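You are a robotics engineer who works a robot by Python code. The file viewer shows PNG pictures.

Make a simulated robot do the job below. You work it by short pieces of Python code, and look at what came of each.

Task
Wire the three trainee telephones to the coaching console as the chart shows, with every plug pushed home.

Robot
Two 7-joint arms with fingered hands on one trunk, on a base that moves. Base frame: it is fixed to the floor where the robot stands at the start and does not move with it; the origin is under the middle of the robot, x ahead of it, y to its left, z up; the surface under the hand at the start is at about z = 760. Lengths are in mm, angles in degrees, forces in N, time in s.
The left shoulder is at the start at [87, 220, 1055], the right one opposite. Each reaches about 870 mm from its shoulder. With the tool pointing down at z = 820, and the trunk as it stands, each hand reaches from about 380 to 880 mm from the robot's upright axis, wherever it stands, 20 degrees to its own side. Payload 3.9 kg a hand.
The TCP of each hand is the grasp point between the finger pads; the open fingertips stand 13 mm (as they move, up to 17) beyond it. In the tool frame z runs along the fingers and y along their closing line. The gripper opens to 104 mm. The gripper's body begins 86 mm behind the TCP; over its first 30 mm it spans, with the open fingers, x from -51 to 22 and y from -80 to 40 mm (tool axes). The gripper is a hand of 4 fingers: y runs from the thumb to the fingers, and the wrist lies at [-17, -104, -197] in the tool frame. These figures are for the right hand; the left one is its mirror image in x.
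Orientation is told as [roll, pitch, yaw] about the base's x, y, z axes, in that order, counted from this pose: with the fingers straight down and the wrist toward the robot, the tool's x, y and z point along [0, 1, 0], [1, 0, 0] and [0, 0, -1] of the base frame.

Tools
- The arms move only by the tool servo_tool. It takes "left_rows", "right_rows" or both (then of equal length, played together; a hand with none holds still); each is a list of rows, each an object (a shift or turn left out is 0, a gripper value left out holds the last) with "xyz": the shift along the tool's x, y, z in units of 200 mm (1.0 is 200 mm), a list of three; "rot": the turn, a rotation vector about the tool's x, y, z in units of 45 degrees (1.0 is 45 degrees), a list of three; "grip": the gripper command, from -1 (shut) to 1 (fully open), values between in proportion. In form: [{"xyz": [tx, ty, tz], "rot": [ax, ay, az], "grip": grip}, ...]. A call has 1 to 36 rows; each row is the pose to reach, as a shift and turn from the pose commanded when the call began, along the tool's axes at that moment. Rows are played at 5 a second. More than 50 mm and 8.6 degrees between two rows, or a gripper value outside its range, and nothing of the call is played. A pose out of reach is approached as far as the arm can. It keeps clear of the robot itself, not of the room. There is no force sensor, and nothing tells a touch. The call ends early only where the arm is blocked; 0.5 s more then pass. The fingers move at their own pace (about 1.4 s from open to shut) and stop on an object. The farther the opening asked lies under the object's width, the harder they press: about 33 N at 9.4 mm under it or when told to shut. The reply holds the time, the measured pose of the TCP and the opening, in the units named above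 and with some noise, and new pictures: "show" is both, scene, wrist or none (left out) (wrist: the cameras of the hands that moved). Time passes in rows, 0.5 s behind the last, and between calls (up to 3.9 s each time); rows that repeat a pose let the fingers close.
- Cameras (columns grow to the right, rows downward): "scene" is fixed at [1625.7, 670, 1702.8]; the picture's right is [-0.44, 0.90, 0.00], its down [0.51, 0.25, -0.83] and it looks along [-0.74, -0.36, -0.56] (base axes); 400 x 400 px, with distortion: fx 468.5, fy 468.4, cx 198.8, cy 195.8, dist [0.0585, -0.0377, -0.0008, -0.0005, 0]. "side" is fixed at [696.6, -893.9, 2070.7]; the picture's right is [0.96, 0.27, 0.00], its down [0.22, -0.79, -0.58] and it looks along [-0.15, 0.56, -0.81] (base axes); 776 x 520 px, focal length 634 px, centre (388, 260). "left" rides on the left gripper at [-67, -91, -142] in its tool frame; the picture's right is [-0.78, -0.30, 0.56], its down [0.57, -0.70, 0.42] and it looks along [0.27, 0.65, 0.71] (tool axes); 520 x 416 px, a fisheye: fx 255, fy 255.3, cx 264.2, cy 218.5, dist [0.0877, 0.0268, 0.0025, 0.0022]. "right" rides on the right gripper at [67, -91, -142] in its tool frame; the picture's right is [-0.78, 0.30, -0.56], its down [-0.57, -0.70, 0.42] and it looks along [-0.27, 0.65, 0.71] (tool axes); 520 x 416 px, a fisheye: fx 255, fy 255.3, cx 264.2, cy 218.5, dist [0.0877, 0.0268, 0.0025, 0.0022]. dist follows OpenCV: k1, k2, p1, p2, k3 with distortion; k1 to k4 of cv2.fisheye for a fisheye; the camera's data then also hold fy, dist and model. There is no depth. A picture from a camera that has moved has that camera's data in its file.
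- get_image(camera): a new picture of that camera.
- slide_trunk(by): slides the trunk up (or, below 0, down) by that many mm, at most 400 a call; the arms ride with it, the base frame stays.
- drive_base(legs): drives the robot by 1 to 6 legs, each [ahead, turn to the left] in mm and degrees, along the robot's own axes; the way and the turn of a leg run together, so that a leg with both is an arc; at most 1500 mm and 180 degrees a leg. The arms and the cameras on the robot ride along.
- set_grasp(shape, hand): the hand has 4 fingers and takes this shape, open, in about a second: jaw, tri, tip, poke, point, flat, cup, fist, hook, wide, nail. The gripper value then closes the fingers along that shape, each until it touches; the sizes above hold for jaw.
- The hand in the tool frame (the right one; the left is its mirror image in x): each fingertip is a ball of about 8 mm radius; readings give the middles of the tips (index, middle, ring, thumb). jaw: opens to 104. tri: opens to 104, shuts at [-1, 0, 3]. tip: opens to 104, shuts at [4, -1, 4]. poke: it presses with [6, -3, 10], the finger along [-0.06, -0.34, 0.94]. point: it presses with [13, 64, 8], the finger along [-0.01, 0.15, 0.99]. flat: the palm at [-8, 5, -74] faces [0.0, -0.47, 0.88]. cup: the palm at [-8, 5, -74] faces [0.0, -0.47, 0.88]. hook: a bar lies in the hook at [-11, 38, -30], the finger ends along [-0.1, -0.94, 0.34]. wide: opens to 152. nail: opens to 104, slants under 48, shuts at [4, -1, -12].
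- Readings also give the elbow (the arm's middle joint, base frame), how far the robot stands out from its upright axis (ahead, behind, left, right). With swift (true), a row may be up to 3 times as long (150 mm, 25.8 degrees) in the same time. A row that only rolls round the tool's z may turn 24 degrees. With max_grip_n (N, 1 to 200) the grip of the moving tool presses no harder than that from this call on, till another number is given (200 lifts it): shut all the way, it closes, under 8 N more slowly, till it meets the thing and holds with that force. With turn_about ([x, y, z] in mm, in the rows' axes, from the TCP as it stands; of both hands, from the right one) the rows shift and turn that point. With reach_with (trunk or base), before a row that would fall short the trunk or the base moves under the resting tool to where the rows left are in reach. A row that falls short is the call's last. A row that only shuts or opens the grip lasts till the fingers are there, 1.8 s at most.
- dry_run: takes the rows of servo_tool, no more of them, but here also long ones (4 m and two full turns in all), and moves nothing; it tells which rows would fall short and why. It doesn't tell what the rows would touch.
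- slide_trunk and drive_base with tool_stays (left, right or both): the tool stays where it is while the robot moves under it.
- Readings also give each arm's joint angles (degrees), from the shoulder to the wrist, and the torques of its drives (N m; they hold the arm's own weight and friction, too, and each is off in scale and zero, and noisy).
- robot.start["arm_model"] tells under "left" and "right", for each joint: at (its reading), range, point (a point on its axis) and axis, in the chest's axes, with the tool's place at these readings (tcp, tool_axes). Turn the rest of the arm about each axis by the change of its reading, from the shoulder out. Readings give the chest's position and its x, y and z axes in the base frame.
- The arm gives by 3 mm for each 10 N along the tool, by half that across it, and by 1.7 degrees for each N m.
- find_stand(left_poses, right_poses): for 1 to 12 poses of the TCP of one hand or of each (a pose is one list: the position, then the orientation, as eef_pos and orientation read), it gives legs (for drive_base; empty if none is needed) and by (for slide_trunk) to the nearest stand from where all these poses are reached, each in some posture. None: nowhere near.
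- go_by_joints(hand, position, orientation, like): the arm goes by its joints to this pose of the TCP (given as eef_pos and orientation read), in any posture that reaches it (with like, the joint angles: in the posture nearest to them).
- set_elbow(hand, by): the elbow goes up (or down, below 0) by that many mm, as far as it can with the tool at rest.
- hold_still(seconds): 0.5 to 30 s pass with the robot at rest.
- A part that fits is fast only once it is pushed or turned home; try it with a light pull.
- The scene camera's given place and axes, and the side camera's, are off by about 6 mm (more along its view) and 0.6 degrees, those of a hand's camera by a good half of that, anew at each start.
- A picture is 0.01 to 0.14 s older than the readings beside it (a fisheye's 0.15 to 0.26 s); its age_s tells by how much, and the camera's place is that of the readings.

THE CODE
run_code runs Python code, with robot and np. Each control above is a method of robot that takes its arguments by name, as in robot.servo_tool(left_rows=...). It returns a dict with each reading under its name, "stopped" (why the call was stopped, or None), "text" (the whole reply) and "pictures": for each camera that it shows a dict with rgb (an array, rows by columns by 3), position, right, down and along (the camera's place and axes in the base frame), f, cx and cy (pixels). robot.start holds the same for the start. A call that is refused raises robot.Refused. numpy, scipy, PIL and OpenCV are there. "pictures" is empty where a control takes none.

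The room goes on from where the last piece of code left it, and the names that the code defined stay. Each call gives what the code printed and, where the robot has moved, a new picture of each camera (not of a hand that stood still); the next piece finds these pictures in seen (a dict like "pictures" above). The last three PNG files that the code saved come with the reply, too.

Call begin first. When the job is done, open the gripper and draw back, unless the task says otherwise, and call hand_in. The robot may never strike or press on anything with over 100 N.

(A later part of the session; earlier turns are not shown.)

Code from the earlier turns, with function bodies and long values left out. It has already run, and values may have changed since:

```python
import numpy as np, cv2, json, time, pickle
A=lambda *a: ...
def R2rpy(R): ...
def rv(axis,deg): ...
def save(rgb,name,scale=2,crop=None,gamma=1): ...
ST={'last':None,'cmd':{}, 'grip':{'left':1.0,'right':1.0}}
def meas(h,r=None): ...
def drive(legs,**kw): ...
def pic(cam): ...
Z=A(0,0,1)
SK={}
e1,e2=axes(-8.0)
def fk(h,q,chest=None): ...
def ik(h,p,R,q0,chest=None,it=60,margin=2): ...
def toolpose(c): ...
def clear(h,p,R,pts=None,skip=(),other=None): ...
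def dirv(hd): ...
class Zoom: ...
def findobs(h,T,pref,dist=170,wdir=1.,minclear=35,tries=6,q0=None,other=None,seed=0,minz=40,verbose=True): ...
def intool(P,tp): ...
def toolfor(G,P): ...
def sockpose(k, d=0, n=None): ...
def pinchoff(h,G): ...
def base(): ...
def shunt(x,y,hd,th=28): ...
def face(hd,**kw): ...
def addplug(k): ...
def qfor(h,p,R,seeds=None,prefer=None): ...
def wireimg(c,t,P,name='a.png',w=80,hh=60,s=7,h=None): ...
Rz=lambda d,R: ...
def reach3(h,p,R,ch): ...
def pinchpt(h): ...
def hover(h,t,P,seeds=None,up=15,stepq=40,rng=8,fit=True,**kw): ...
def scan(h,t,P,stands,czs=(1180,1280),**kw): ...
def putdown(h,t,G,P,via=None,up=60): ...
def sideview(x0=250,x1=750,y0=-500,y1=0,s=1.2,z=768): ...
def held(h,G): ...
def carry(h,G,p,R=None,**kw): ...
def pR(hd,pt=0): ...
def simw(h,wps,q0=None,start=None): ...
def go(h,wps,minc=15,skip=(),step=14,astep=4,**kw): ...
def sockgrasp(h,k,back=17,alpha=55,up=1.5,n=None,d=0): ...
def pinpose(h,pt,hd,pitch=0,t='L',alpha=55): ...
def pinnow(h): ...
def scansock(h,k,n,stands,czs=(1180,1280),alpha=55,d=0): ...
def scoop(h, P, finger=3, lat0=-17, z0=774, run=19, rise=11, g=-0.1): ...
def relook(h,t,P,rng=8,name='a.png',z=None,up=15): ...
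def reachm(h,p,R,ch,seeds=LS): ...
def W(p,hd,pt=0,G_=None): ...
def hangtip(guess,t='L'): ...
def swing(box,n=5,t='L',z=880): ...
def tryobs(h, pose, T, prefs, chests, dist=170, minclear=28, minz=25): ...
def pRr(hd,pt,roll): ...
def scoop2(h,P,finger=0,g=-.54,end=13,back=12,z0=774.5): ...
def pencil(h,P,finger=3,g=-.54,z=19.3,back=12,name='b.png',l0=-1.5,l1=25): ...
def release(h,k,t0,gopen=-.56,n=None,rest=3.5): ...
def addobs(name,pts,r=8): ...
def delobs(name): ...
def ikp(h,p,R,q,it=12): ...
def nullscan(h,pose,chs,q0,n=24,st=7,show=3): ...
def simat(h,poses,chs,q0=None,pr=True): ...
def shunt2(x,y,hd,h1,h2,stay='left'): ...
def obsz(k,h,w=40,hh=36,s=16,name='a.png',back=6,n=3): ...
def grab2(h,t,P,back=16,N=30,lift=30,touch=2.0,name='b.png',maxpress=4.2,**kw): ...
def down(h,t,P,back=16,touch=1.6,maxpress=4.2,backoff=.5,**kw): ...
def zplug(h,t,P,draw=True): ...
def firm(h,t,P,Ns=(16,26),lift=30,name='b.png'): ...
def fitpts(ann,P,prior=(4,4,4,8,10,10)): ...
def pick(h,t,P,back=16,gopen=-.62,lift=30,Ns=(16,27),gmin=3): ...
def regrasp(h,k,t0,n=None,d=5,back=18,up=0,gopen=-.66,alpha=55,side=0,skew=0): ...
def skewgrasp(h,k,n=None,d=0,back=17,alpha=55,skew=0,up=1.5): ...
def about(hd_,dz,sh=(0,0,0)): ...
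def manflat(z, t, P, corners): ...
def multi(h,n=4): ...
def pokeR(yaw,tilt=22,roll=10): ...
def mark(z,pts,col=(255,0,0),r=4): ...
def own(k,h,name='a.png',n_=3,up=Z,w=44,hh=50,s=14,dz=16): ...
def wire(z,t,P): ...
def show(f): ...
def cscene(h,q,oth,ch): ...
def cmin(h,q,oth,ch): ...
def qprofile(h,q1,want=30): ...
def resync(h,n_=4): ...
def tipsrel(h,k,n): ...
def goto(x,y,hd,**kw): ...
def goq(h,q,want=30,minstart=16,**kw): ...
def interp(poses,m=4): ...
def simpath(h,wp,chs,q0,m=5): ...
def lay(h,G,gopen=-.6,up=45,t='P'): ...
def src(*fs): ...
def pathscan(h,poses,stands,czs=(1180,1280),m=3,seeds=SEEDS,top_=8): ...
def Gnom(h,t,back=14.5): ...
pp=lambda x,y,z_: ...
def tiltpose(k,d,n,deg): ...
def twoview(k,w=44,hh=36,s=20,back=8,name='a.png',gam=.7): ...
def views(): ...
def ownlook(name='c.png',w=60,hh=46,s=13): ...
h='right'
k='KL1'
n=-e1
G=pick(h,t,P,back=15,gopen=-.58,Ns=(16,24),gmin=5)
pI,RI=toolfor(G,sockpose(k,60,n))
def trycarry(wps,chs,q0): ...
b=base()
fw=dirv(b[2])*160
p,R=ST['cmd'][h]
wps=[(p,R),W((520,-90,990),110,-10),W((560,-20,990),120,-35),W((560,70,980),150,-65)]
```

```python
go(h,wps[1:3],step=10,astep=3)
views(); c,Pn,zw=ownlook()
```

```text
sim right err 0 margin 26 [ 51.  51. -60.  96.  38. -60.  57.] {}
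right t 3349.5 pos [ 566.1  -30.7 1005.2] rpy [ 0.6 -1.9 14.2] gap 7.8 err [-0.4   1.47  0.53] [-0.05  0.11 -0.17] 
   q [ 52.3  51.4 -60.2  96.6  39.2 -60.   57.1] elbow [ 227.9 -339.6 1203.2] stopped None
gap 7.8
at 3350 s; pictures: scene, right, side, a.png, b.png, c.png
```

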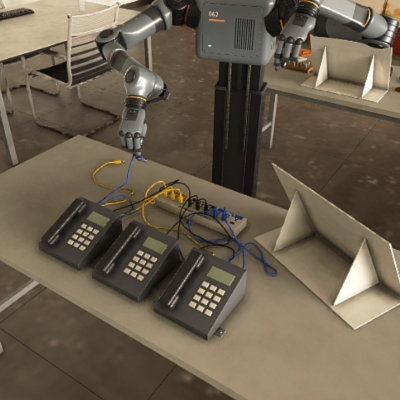

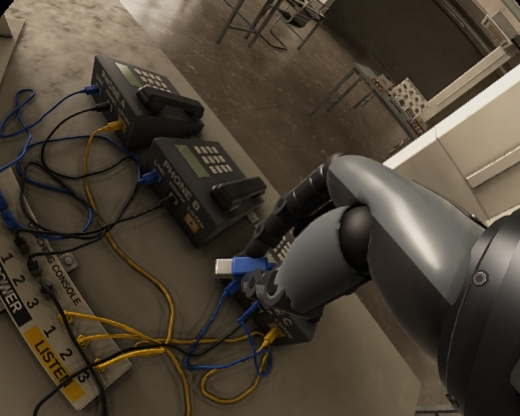

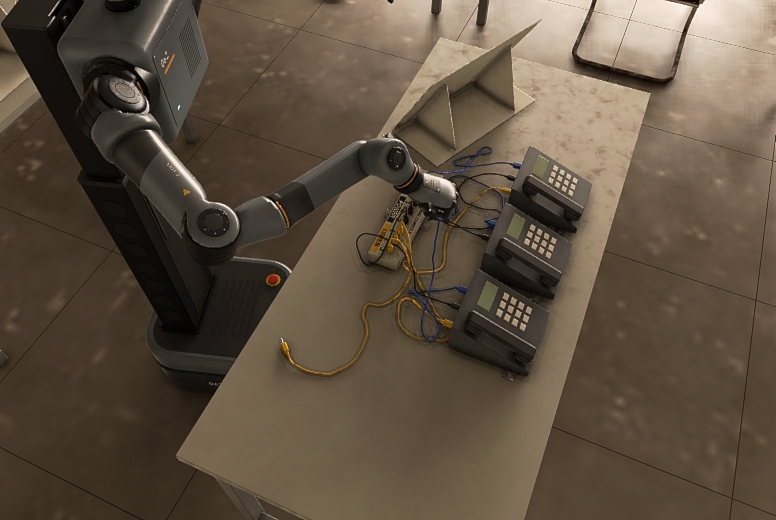

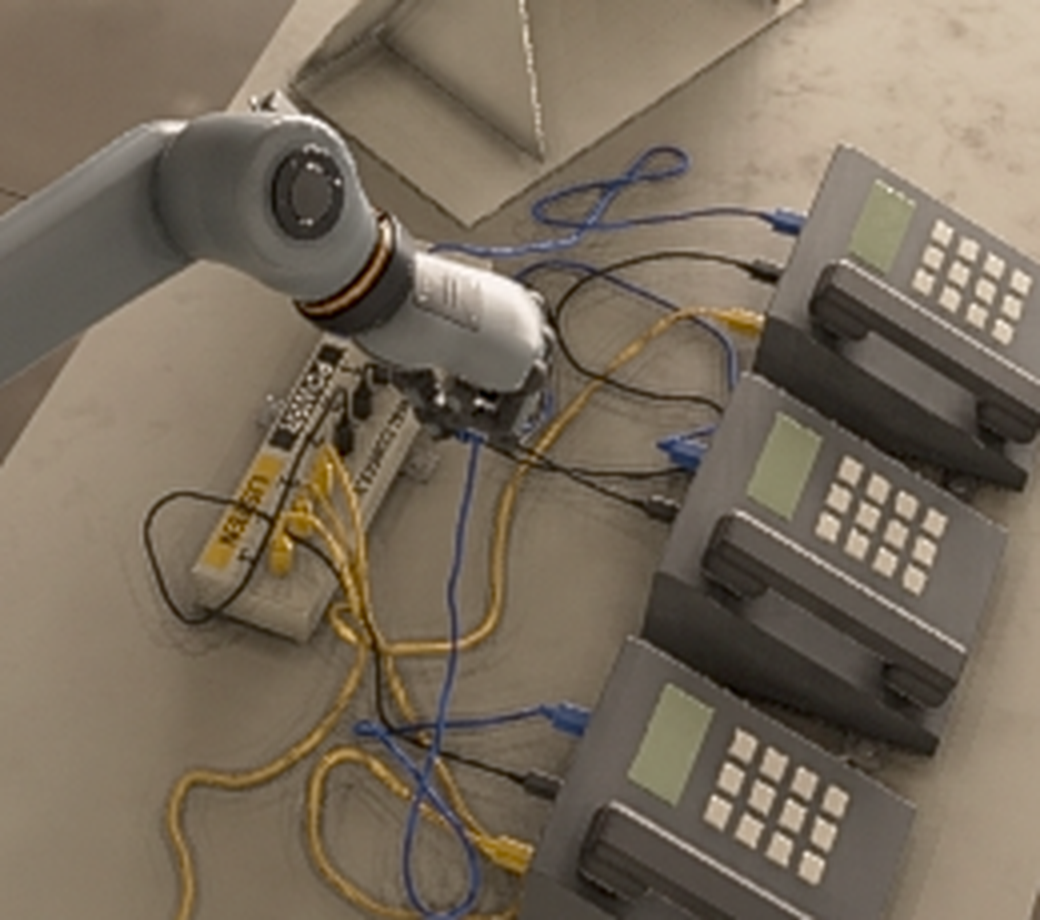

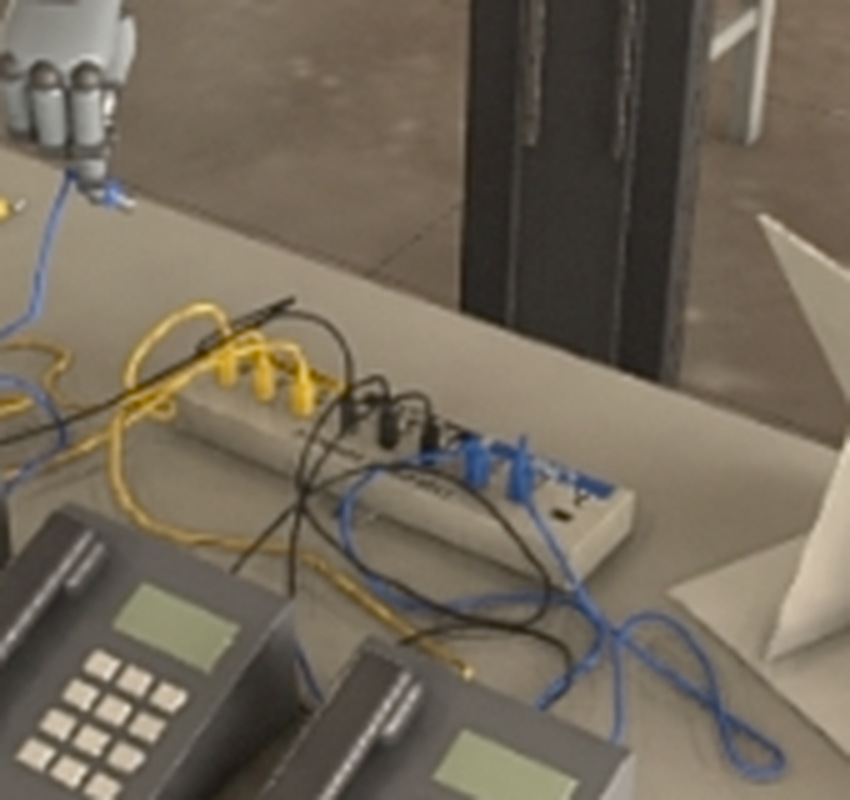

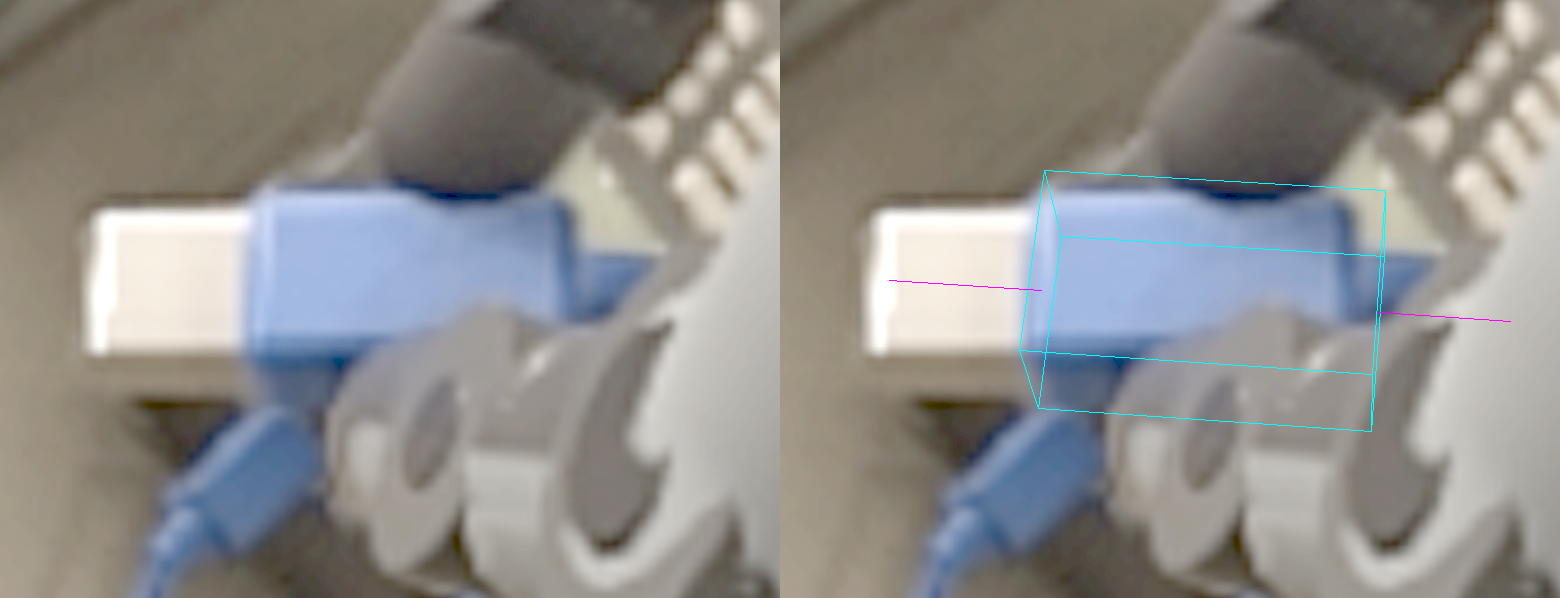

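```python
go(h,[W((560,70,975),150,-65)],step=8,astep=2.5)
views(); c,Pn,zw=ownlook()
save(c['rgb'],'b.png',scale=4,crop=(60,200,400,416),gamma=.6)
```

```text
sim right err 0 margin 48 [ 59.  41. -76.  92.  15. -53.  43.] {}
right t 3353.9 pos [564.3  67.6 995.2] rpy [-28.7  -9.6  47.3] gap 7.8 err [0.54 0.3  0.6 ] [ 0.   -0.14 -0.09] 
   q [ 58.4  40.7 -74.8  91.8  14.7 -52.5  42.6] elbow [ 248.8 -281.8 1192.6] stopped None
gap 7.8
at 3354 s; pictures: scene, right, side, a.png, c.png, b.png
```

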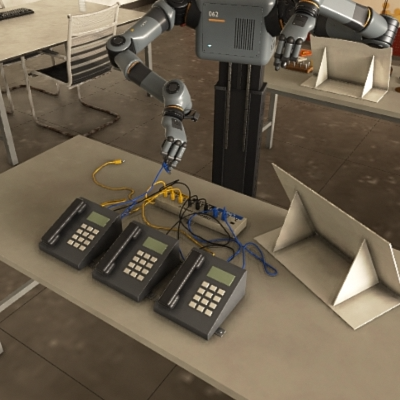

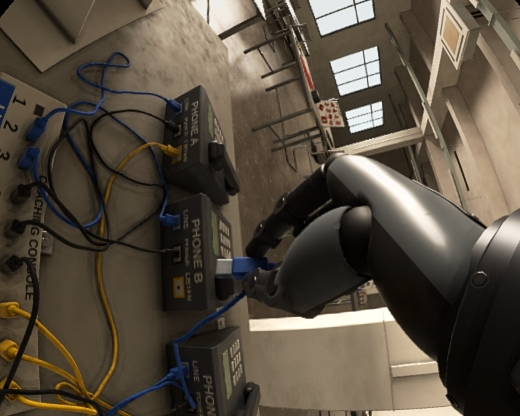

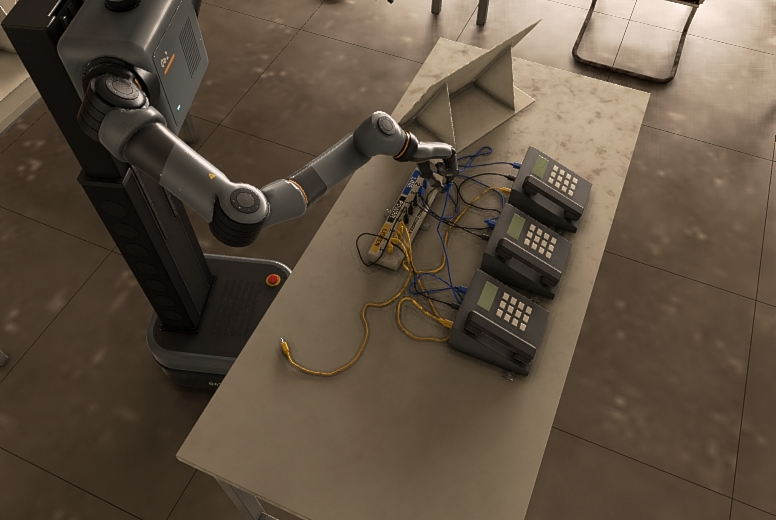

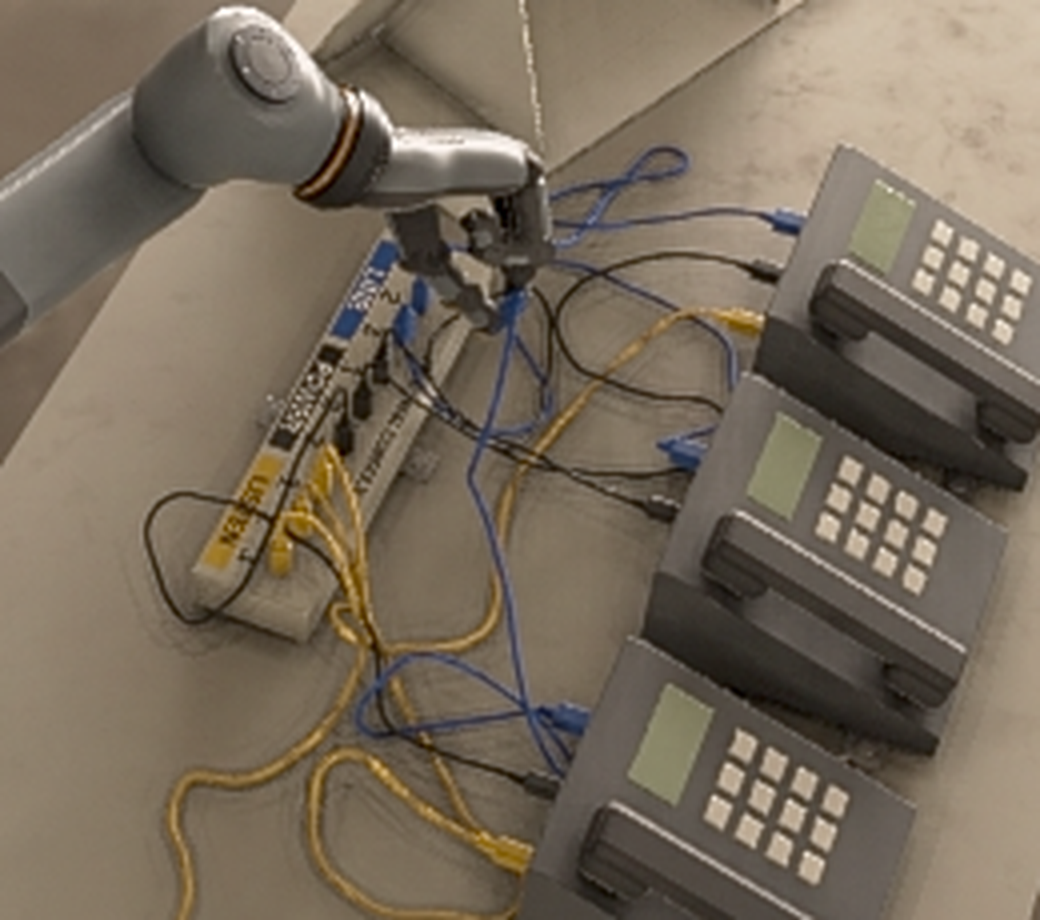

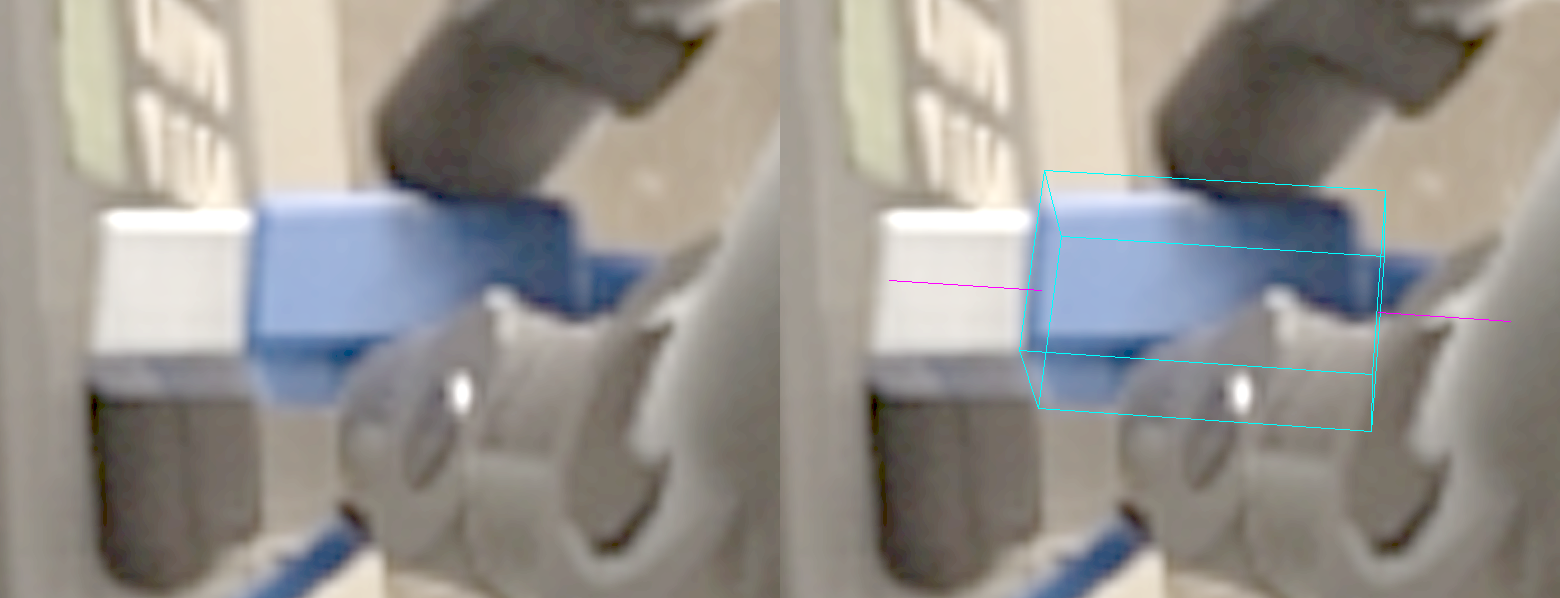

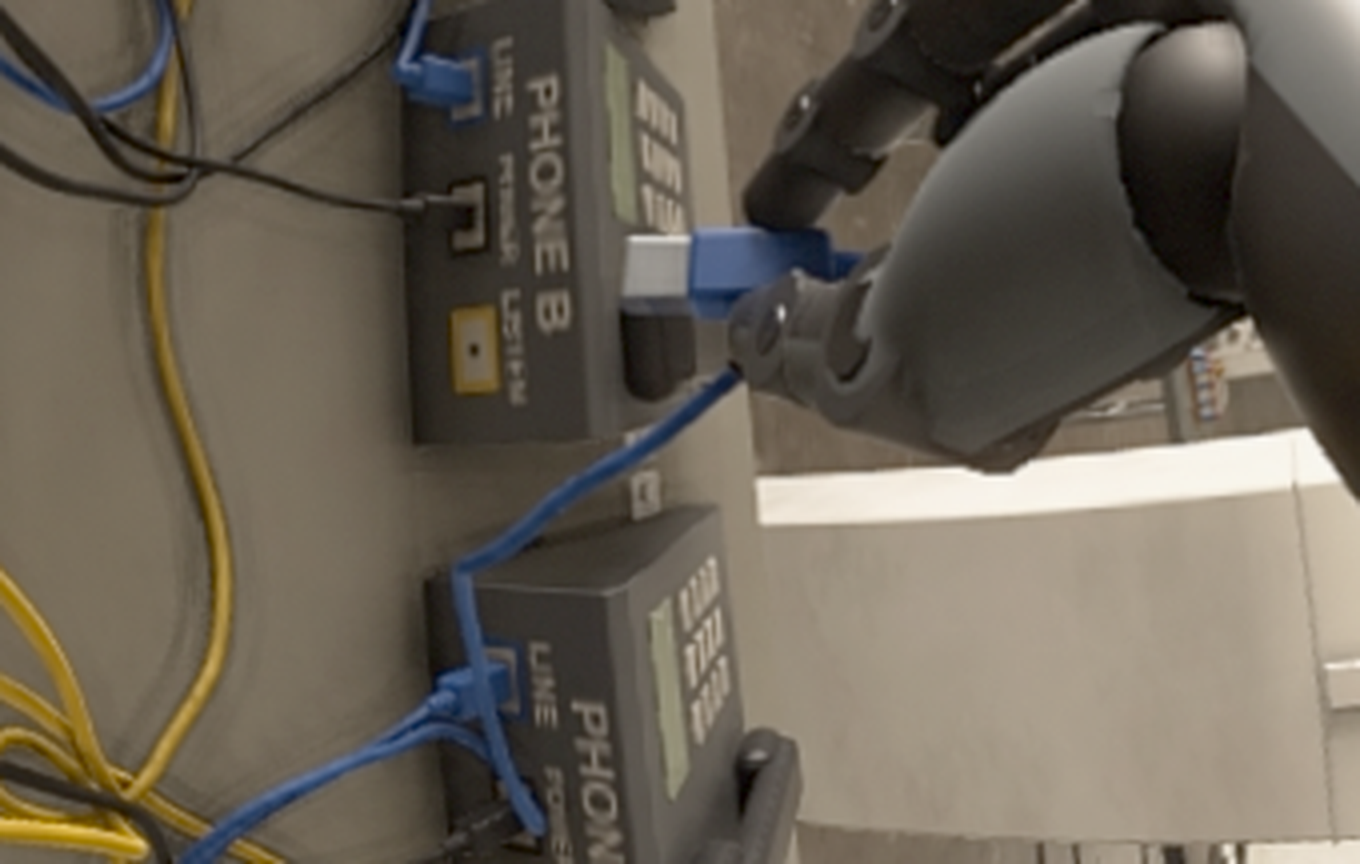

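```python
drive([[155,0]],tool_stays='right')
print(ST['last']['right_joint angles'],ST['last']['right_finger_gap'],meas(h)[0])
go(h,[toolfor(G,(A([555,140,945]),sockpose(k,0,n)[1]))],step=8,astep=2.5)
views(); c,Pn,zw=ownlook()
save(c['rgb'],'b.png',scale=4,crop=(60,200,400,416),gamma=.6)
```

```text
base [21.5, 33.5, 8.7] None
[47.6, 51.0, -77.5, 122.9, 1.4, -70.3, 51.7] 8.6 [561.8  65.2 994.4]
sim right err 0 margin 23 [ 44.  41. -87. 108. -32. -57.  45.] {}
right t 3361.1 pos [548.7 141.9 964.7] rpy [-53.9 -14.1  74.8] gap 7.7 err [-2.17  1.79 -0.01] [ 0.12 -0.19  0.2 ] 
   q [ 48.1  41.5 -90.5 108.7 -32.  -58.7  48.9] elbow [ 364.7 -282.  1151.8] stopped None
gap 7.7
at 3362 s; pictures: scene, right, left, side, a.png, c.png, b.png
```

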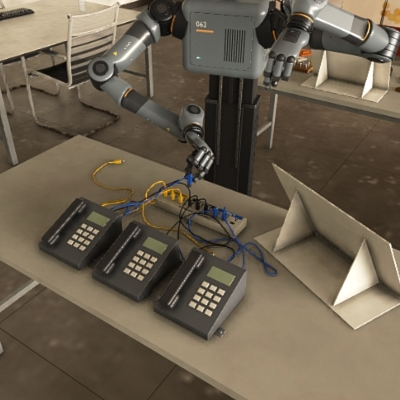

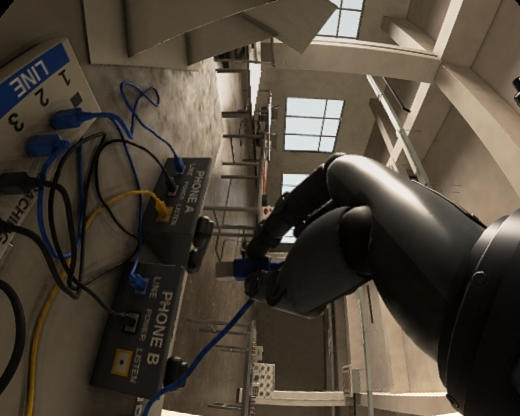

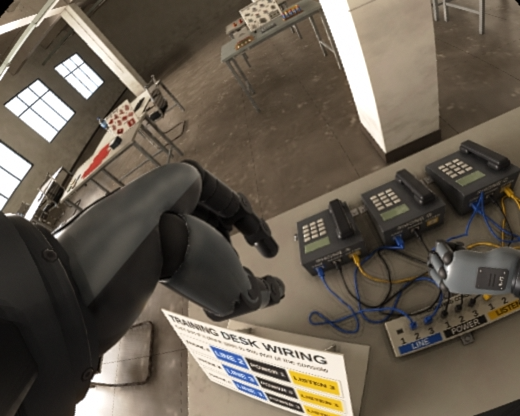

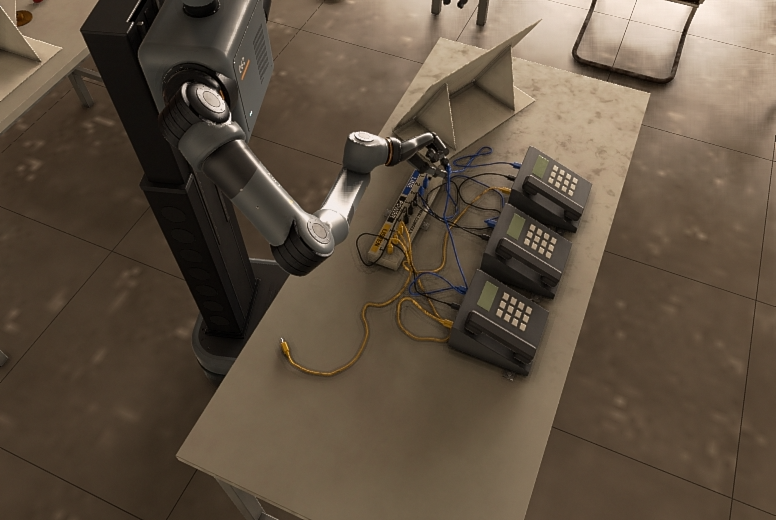

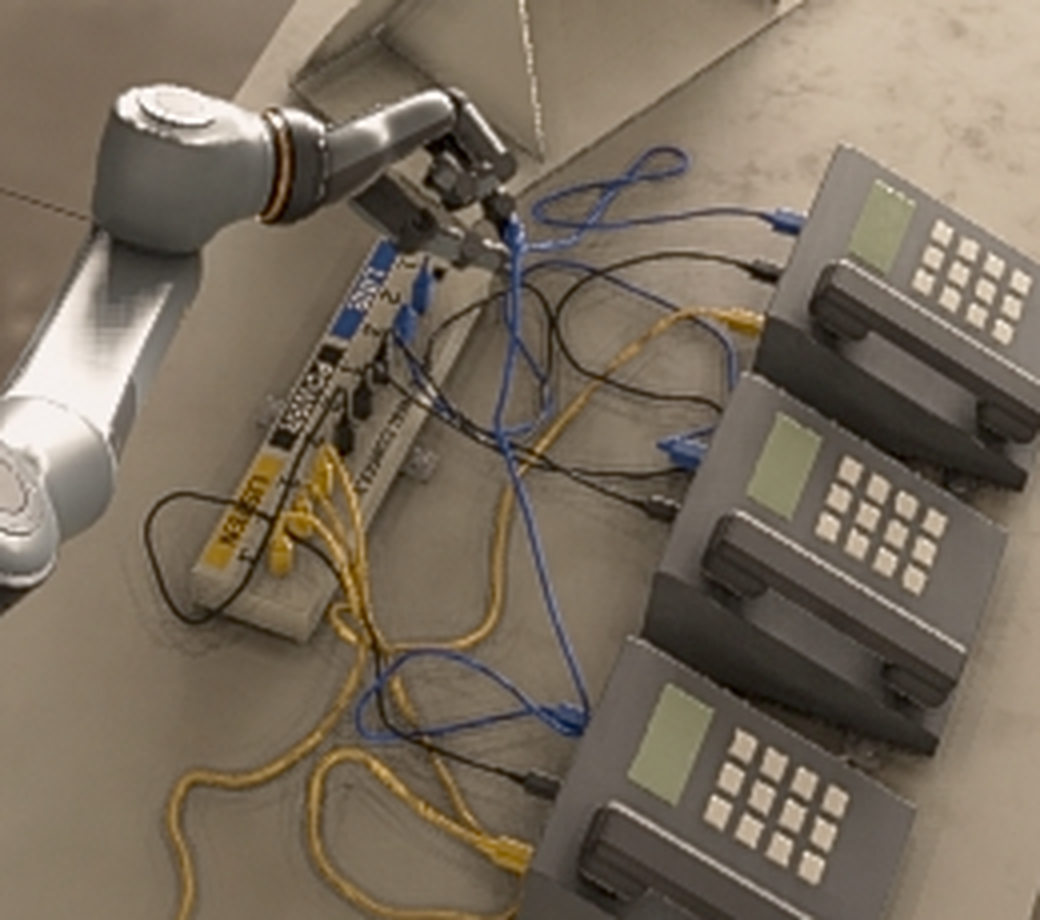

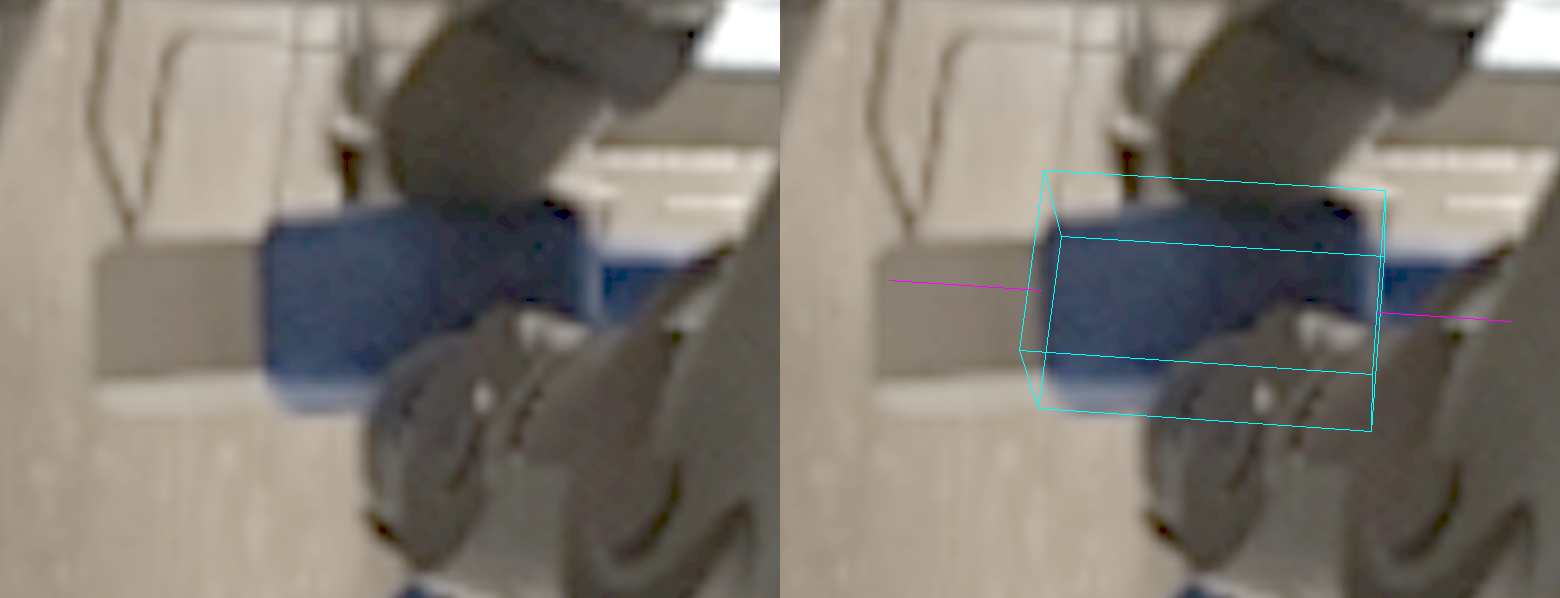

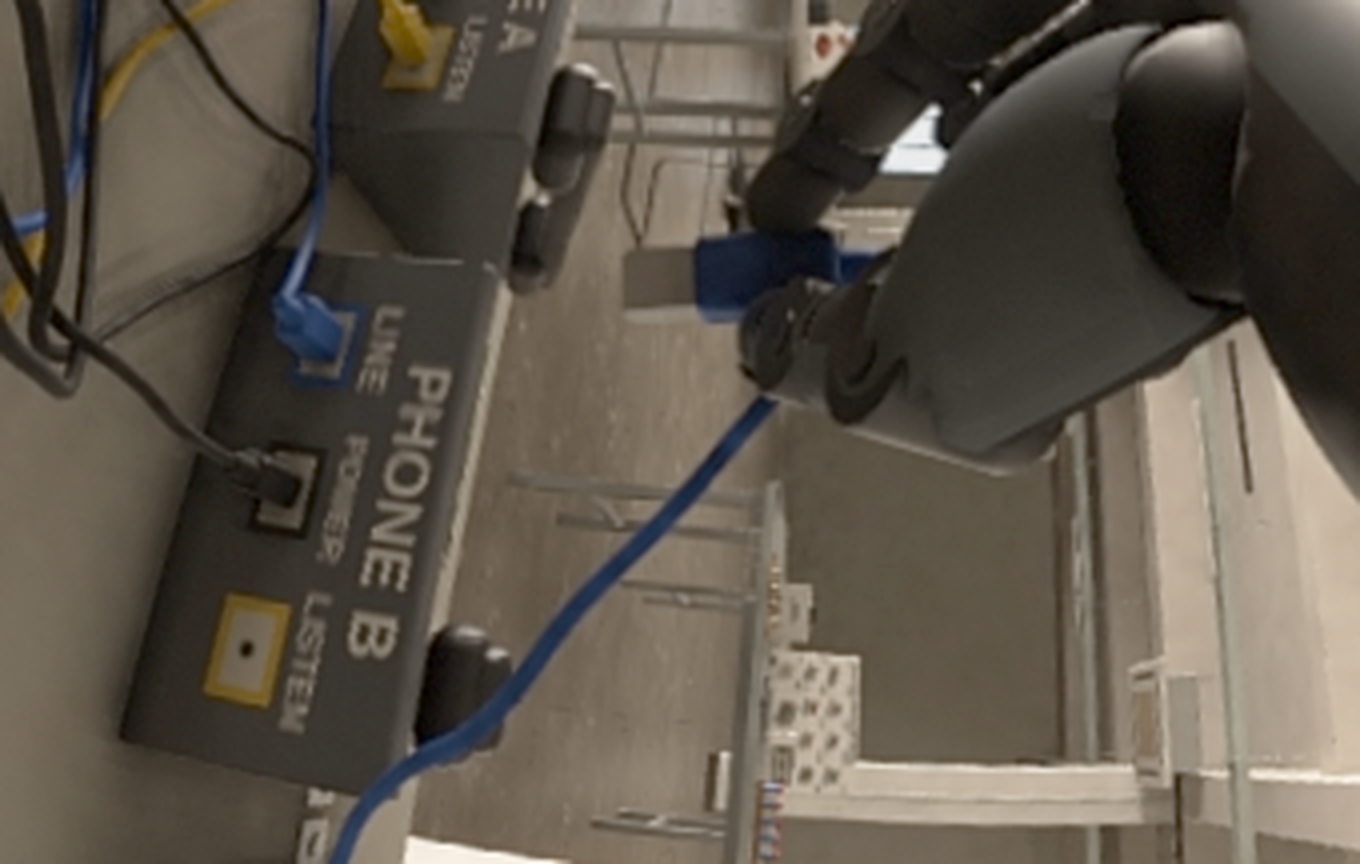

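```python
cl_=multi('left',4)
z=Zoom(cl_,SK['CL']-e1*50,w=220,h=200,s=4.5,up=Z); save(z.im,'a.png',scale=1,gamma=.6)
cs=pic('side'); save(cs['rgb'],'b.png',scale=11,crop=(400,250,490,330),gamma=.6)
```

```text
at 3362 s; pictures: scene, side, a.png, b.png
```

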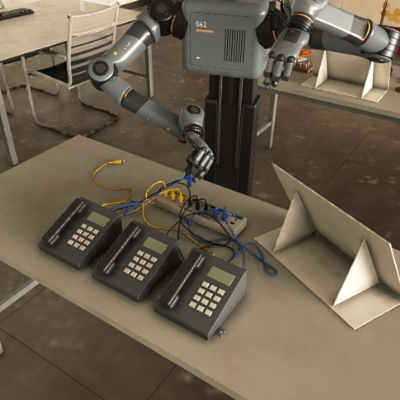

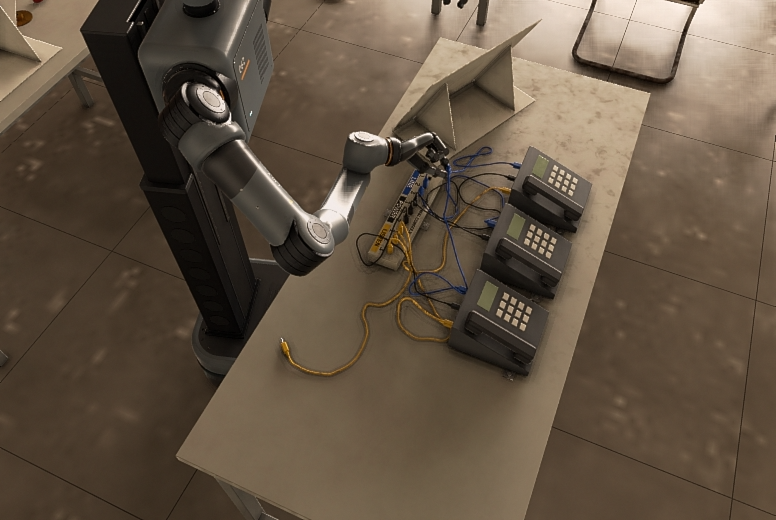

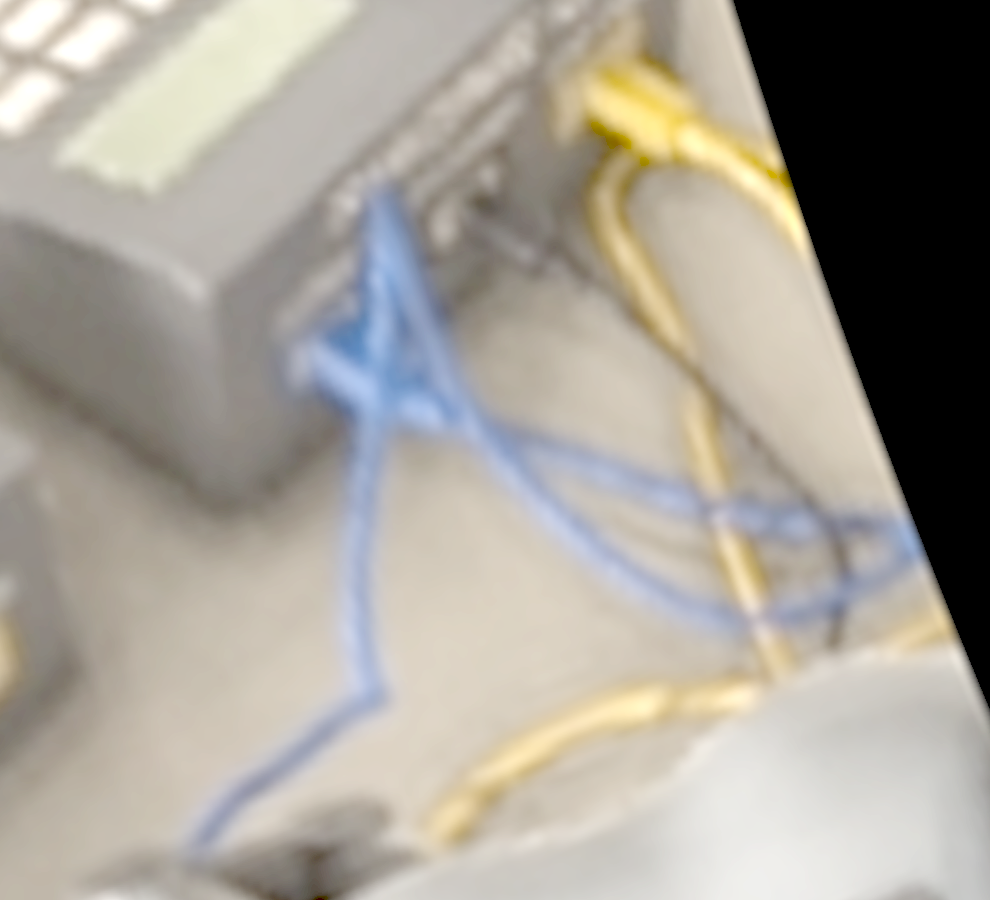

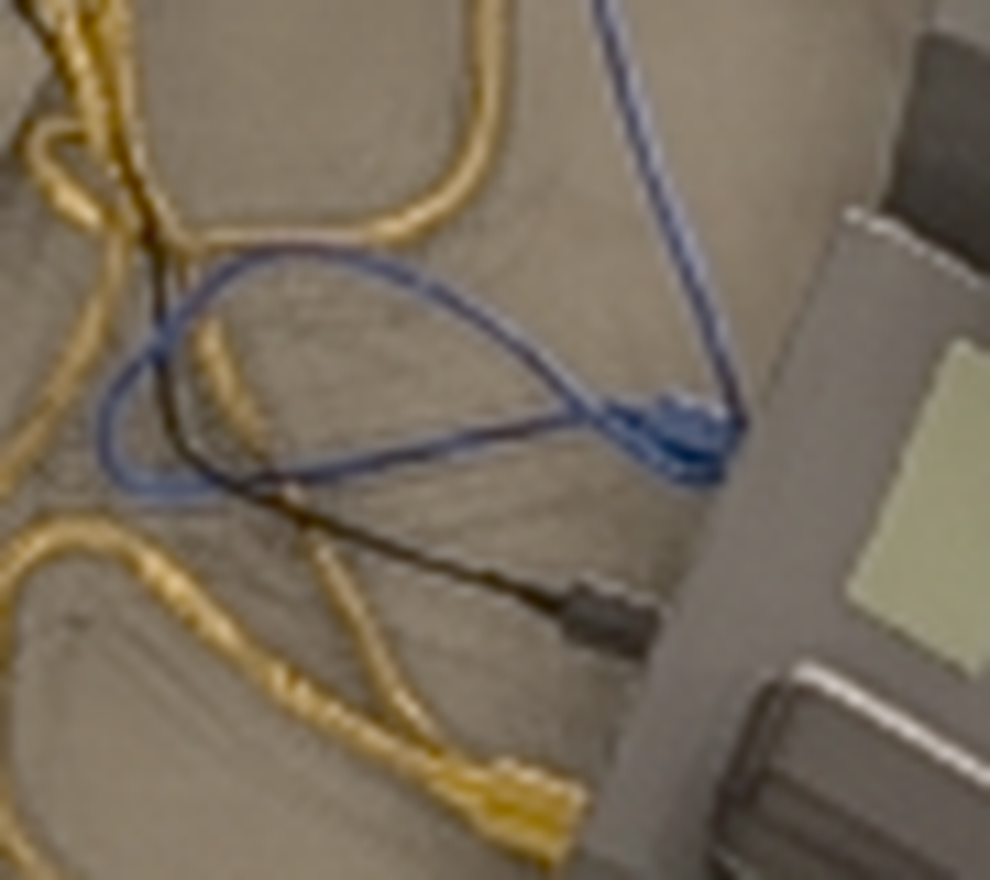

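```python
Rs=sockpose(k,0,n)[1]
go(h,[toolfor(G,(A([530,200,935]),Rs)),toolfor(G,sockpose(k,115,n))],step=8,astep=2.5)
views(); c,Pn,zw=ownlook()
```

```text
sim right err 0 margin 38 [ 42.  15. -89.  90. -35. -65.  43.] {'cordB3': (30, 'hand5')}
right t 3366.2 pos [487.6 260.9 930.9] rpy [-53.9 -14.1  74.7] gap 7.7 err [-1.12  0.89  1.89] [ 0.12 -0.19  0.1 ] 
   q [ 48.1  15.7 -94.3  91.1 -31.  -67.7  47.8] elbow [ 354.  -162.8 1102.4] stopped None
gap 7.7
at 3367 s; pictures: scene, right, side, a.png, b.png, c.png
```

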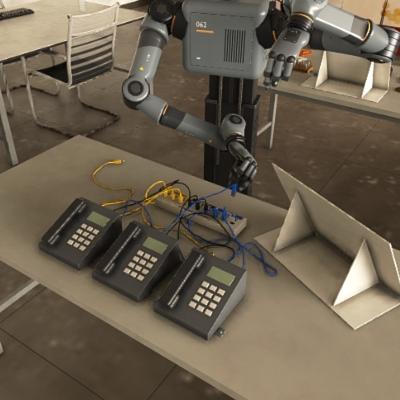

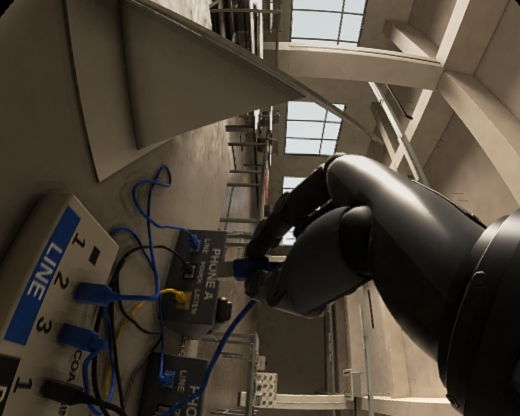

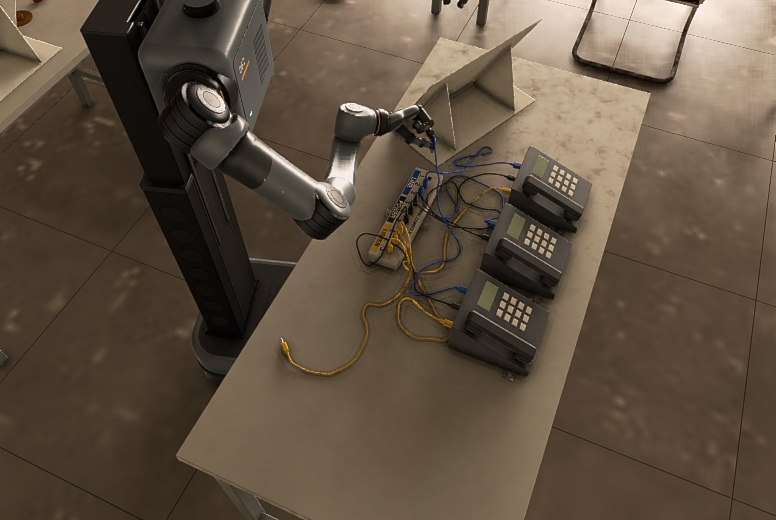

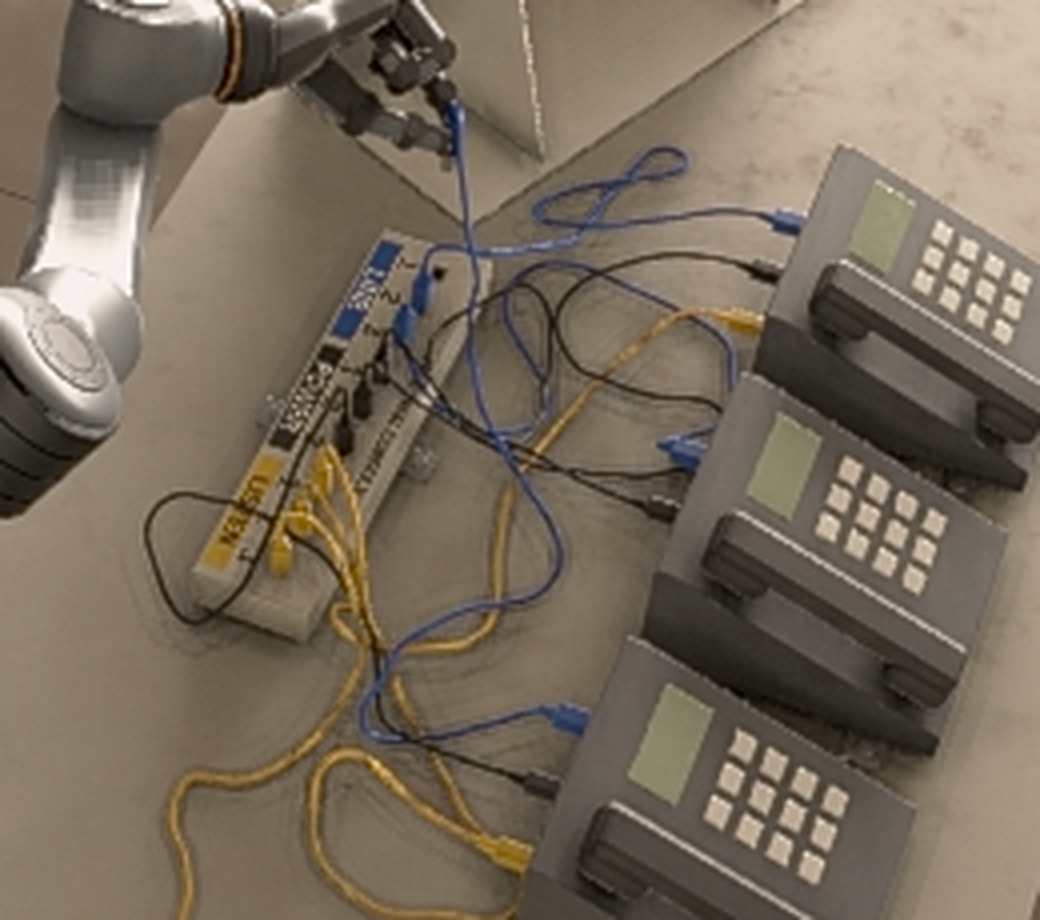

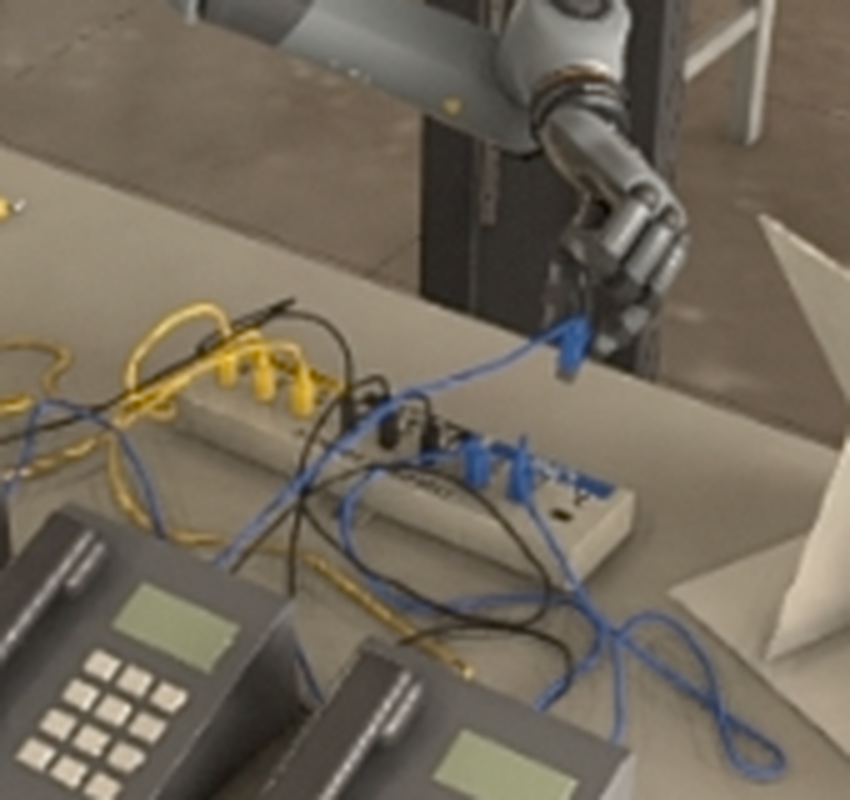

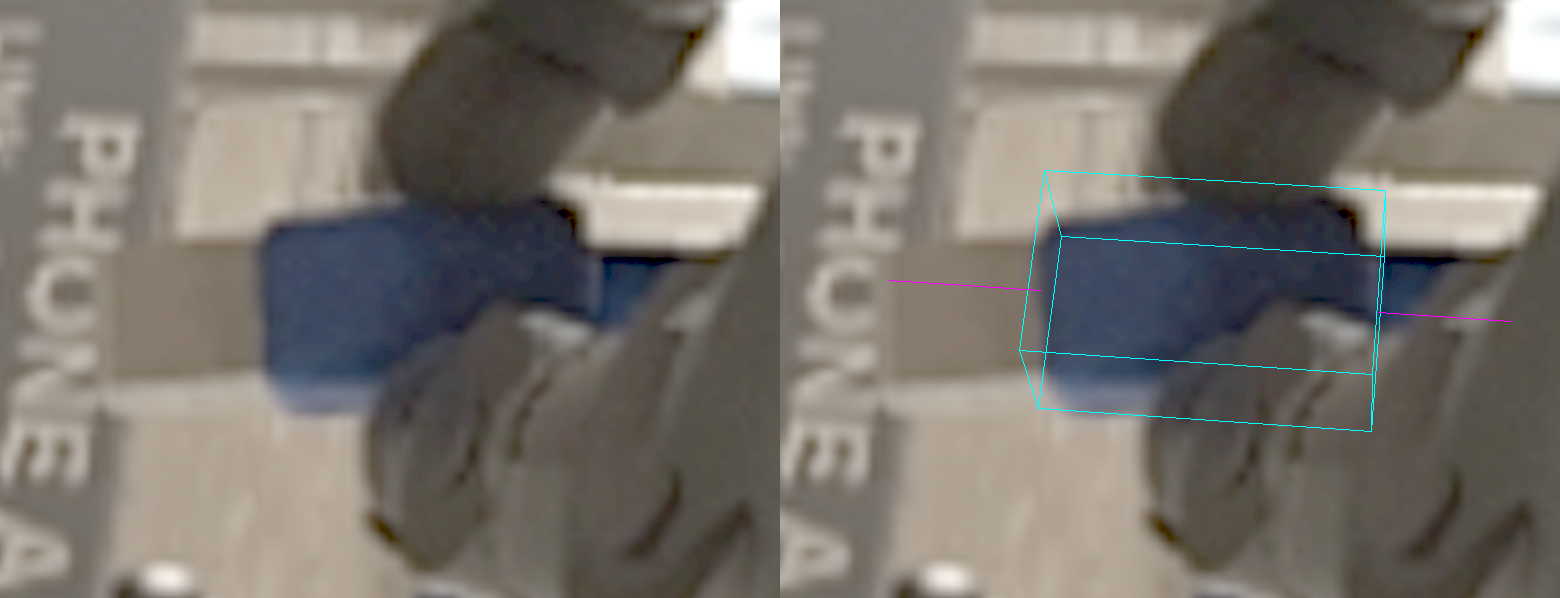

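```python
P2=fitpts([(zw,(12,0,0),98,335),(zw,(0,0,0),265,322),(zw,(-26,0,0),590,298)],Pn,prior=(3,3,.5,2,2,12))
G=intool(P2,toolpose(c))
q,me,mm,worst=simw(h,[toolfor(G,sockpose(k,110,n)),toolfor(G,sockpose(k,20,n))]); print(me,mm,np.round(q),{k_:v for k_,v in worst.items() if v[0]<45})
fkq=fk(h,q)
qo=findobs('left',SK[k]+Z*15,(.75,-.25,.58),dist=200,minclear=30,minz=25,q0=A([69,14,-99,35,59,-92,58]),other=tuple(fkq[:3]),wdir=1.3)
po,Ro,pts=fk('left',A(qo))[:3]; print(po,R2rpy(Ro),{k_:v for k_,v in clear('left',po,Ro,pts).items() if v[0]<70})
for dz in (100,160,220):
    qu=qfor('left',po+Z*dz+e1*20,Ro,seeds=[qo]); p_,R_,pts_=fk('left',qu)[:3]; print(dz,{k_:v for k_,v in clear('left',p_,R_,pts_).items() if v[0]<70})
```

```text
fit dx [ 0.03  2.71 -0.06  0.01 -0.2   8.77] res mm [ 0.3 -0.1 -0.6  0.   0.3 -0. ]
3.2935628829902724e-13 33.35510063356248 [ 37.  10. -94.  68. -55. -57.  71.] {'chart': (38, 'hand2'), 'console': (22, 'hand5'), 'plugKL3': (17, 'hand6'), 'archB': (21, 'hand6'), 'plugKP1': (39, 'hand7'), 'plugKL2': (-3, 'hand5'), 'cordB3': (-1, 'hand5'), 'table': (43, 'hand18')}
obs left cost 0.0 q [ 65.   5. -93.  20.  58. -97.  53.] cam [648. 204. 926.] d 202 dir [ 0.77 -0.28  0.58] pix [455. 341.] {'phoneA': (42, 'hand18'), 'hsA': (46, 'hand19'), 'phoneB': (42, 'hand18')}
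[564.23 361.71 874.29] [56.   18.62 54.36] {'chart': (50, 'fore'), 'phoneA': (42, 'hand18'), 'hsA': (46, 'hand19'), 'phoneB': (42, 'hand18'), 'plugAY': (68, 'hand3'), 'plugAP': (65, 'hand2'), 'plugKL2': (68, 'hand15'), 'plugAL': (65, 'hand2'), 'other': (39, 'fore/hand14')}
qfor [  84.   20. -112.   49.   84. -101.   62.] margin 14
100 {'chart': (27, 'fore')}
qfor [  95.   25. -119.   58.   95. -101.   63.] margin 14
160 {'chart': (43, 'fore')}
qfor [ 103.   27. -122.   63.  100. -103.   61.] margin 12
220 {}
at 3367 s; pictures: none, as the robot has not moved
```

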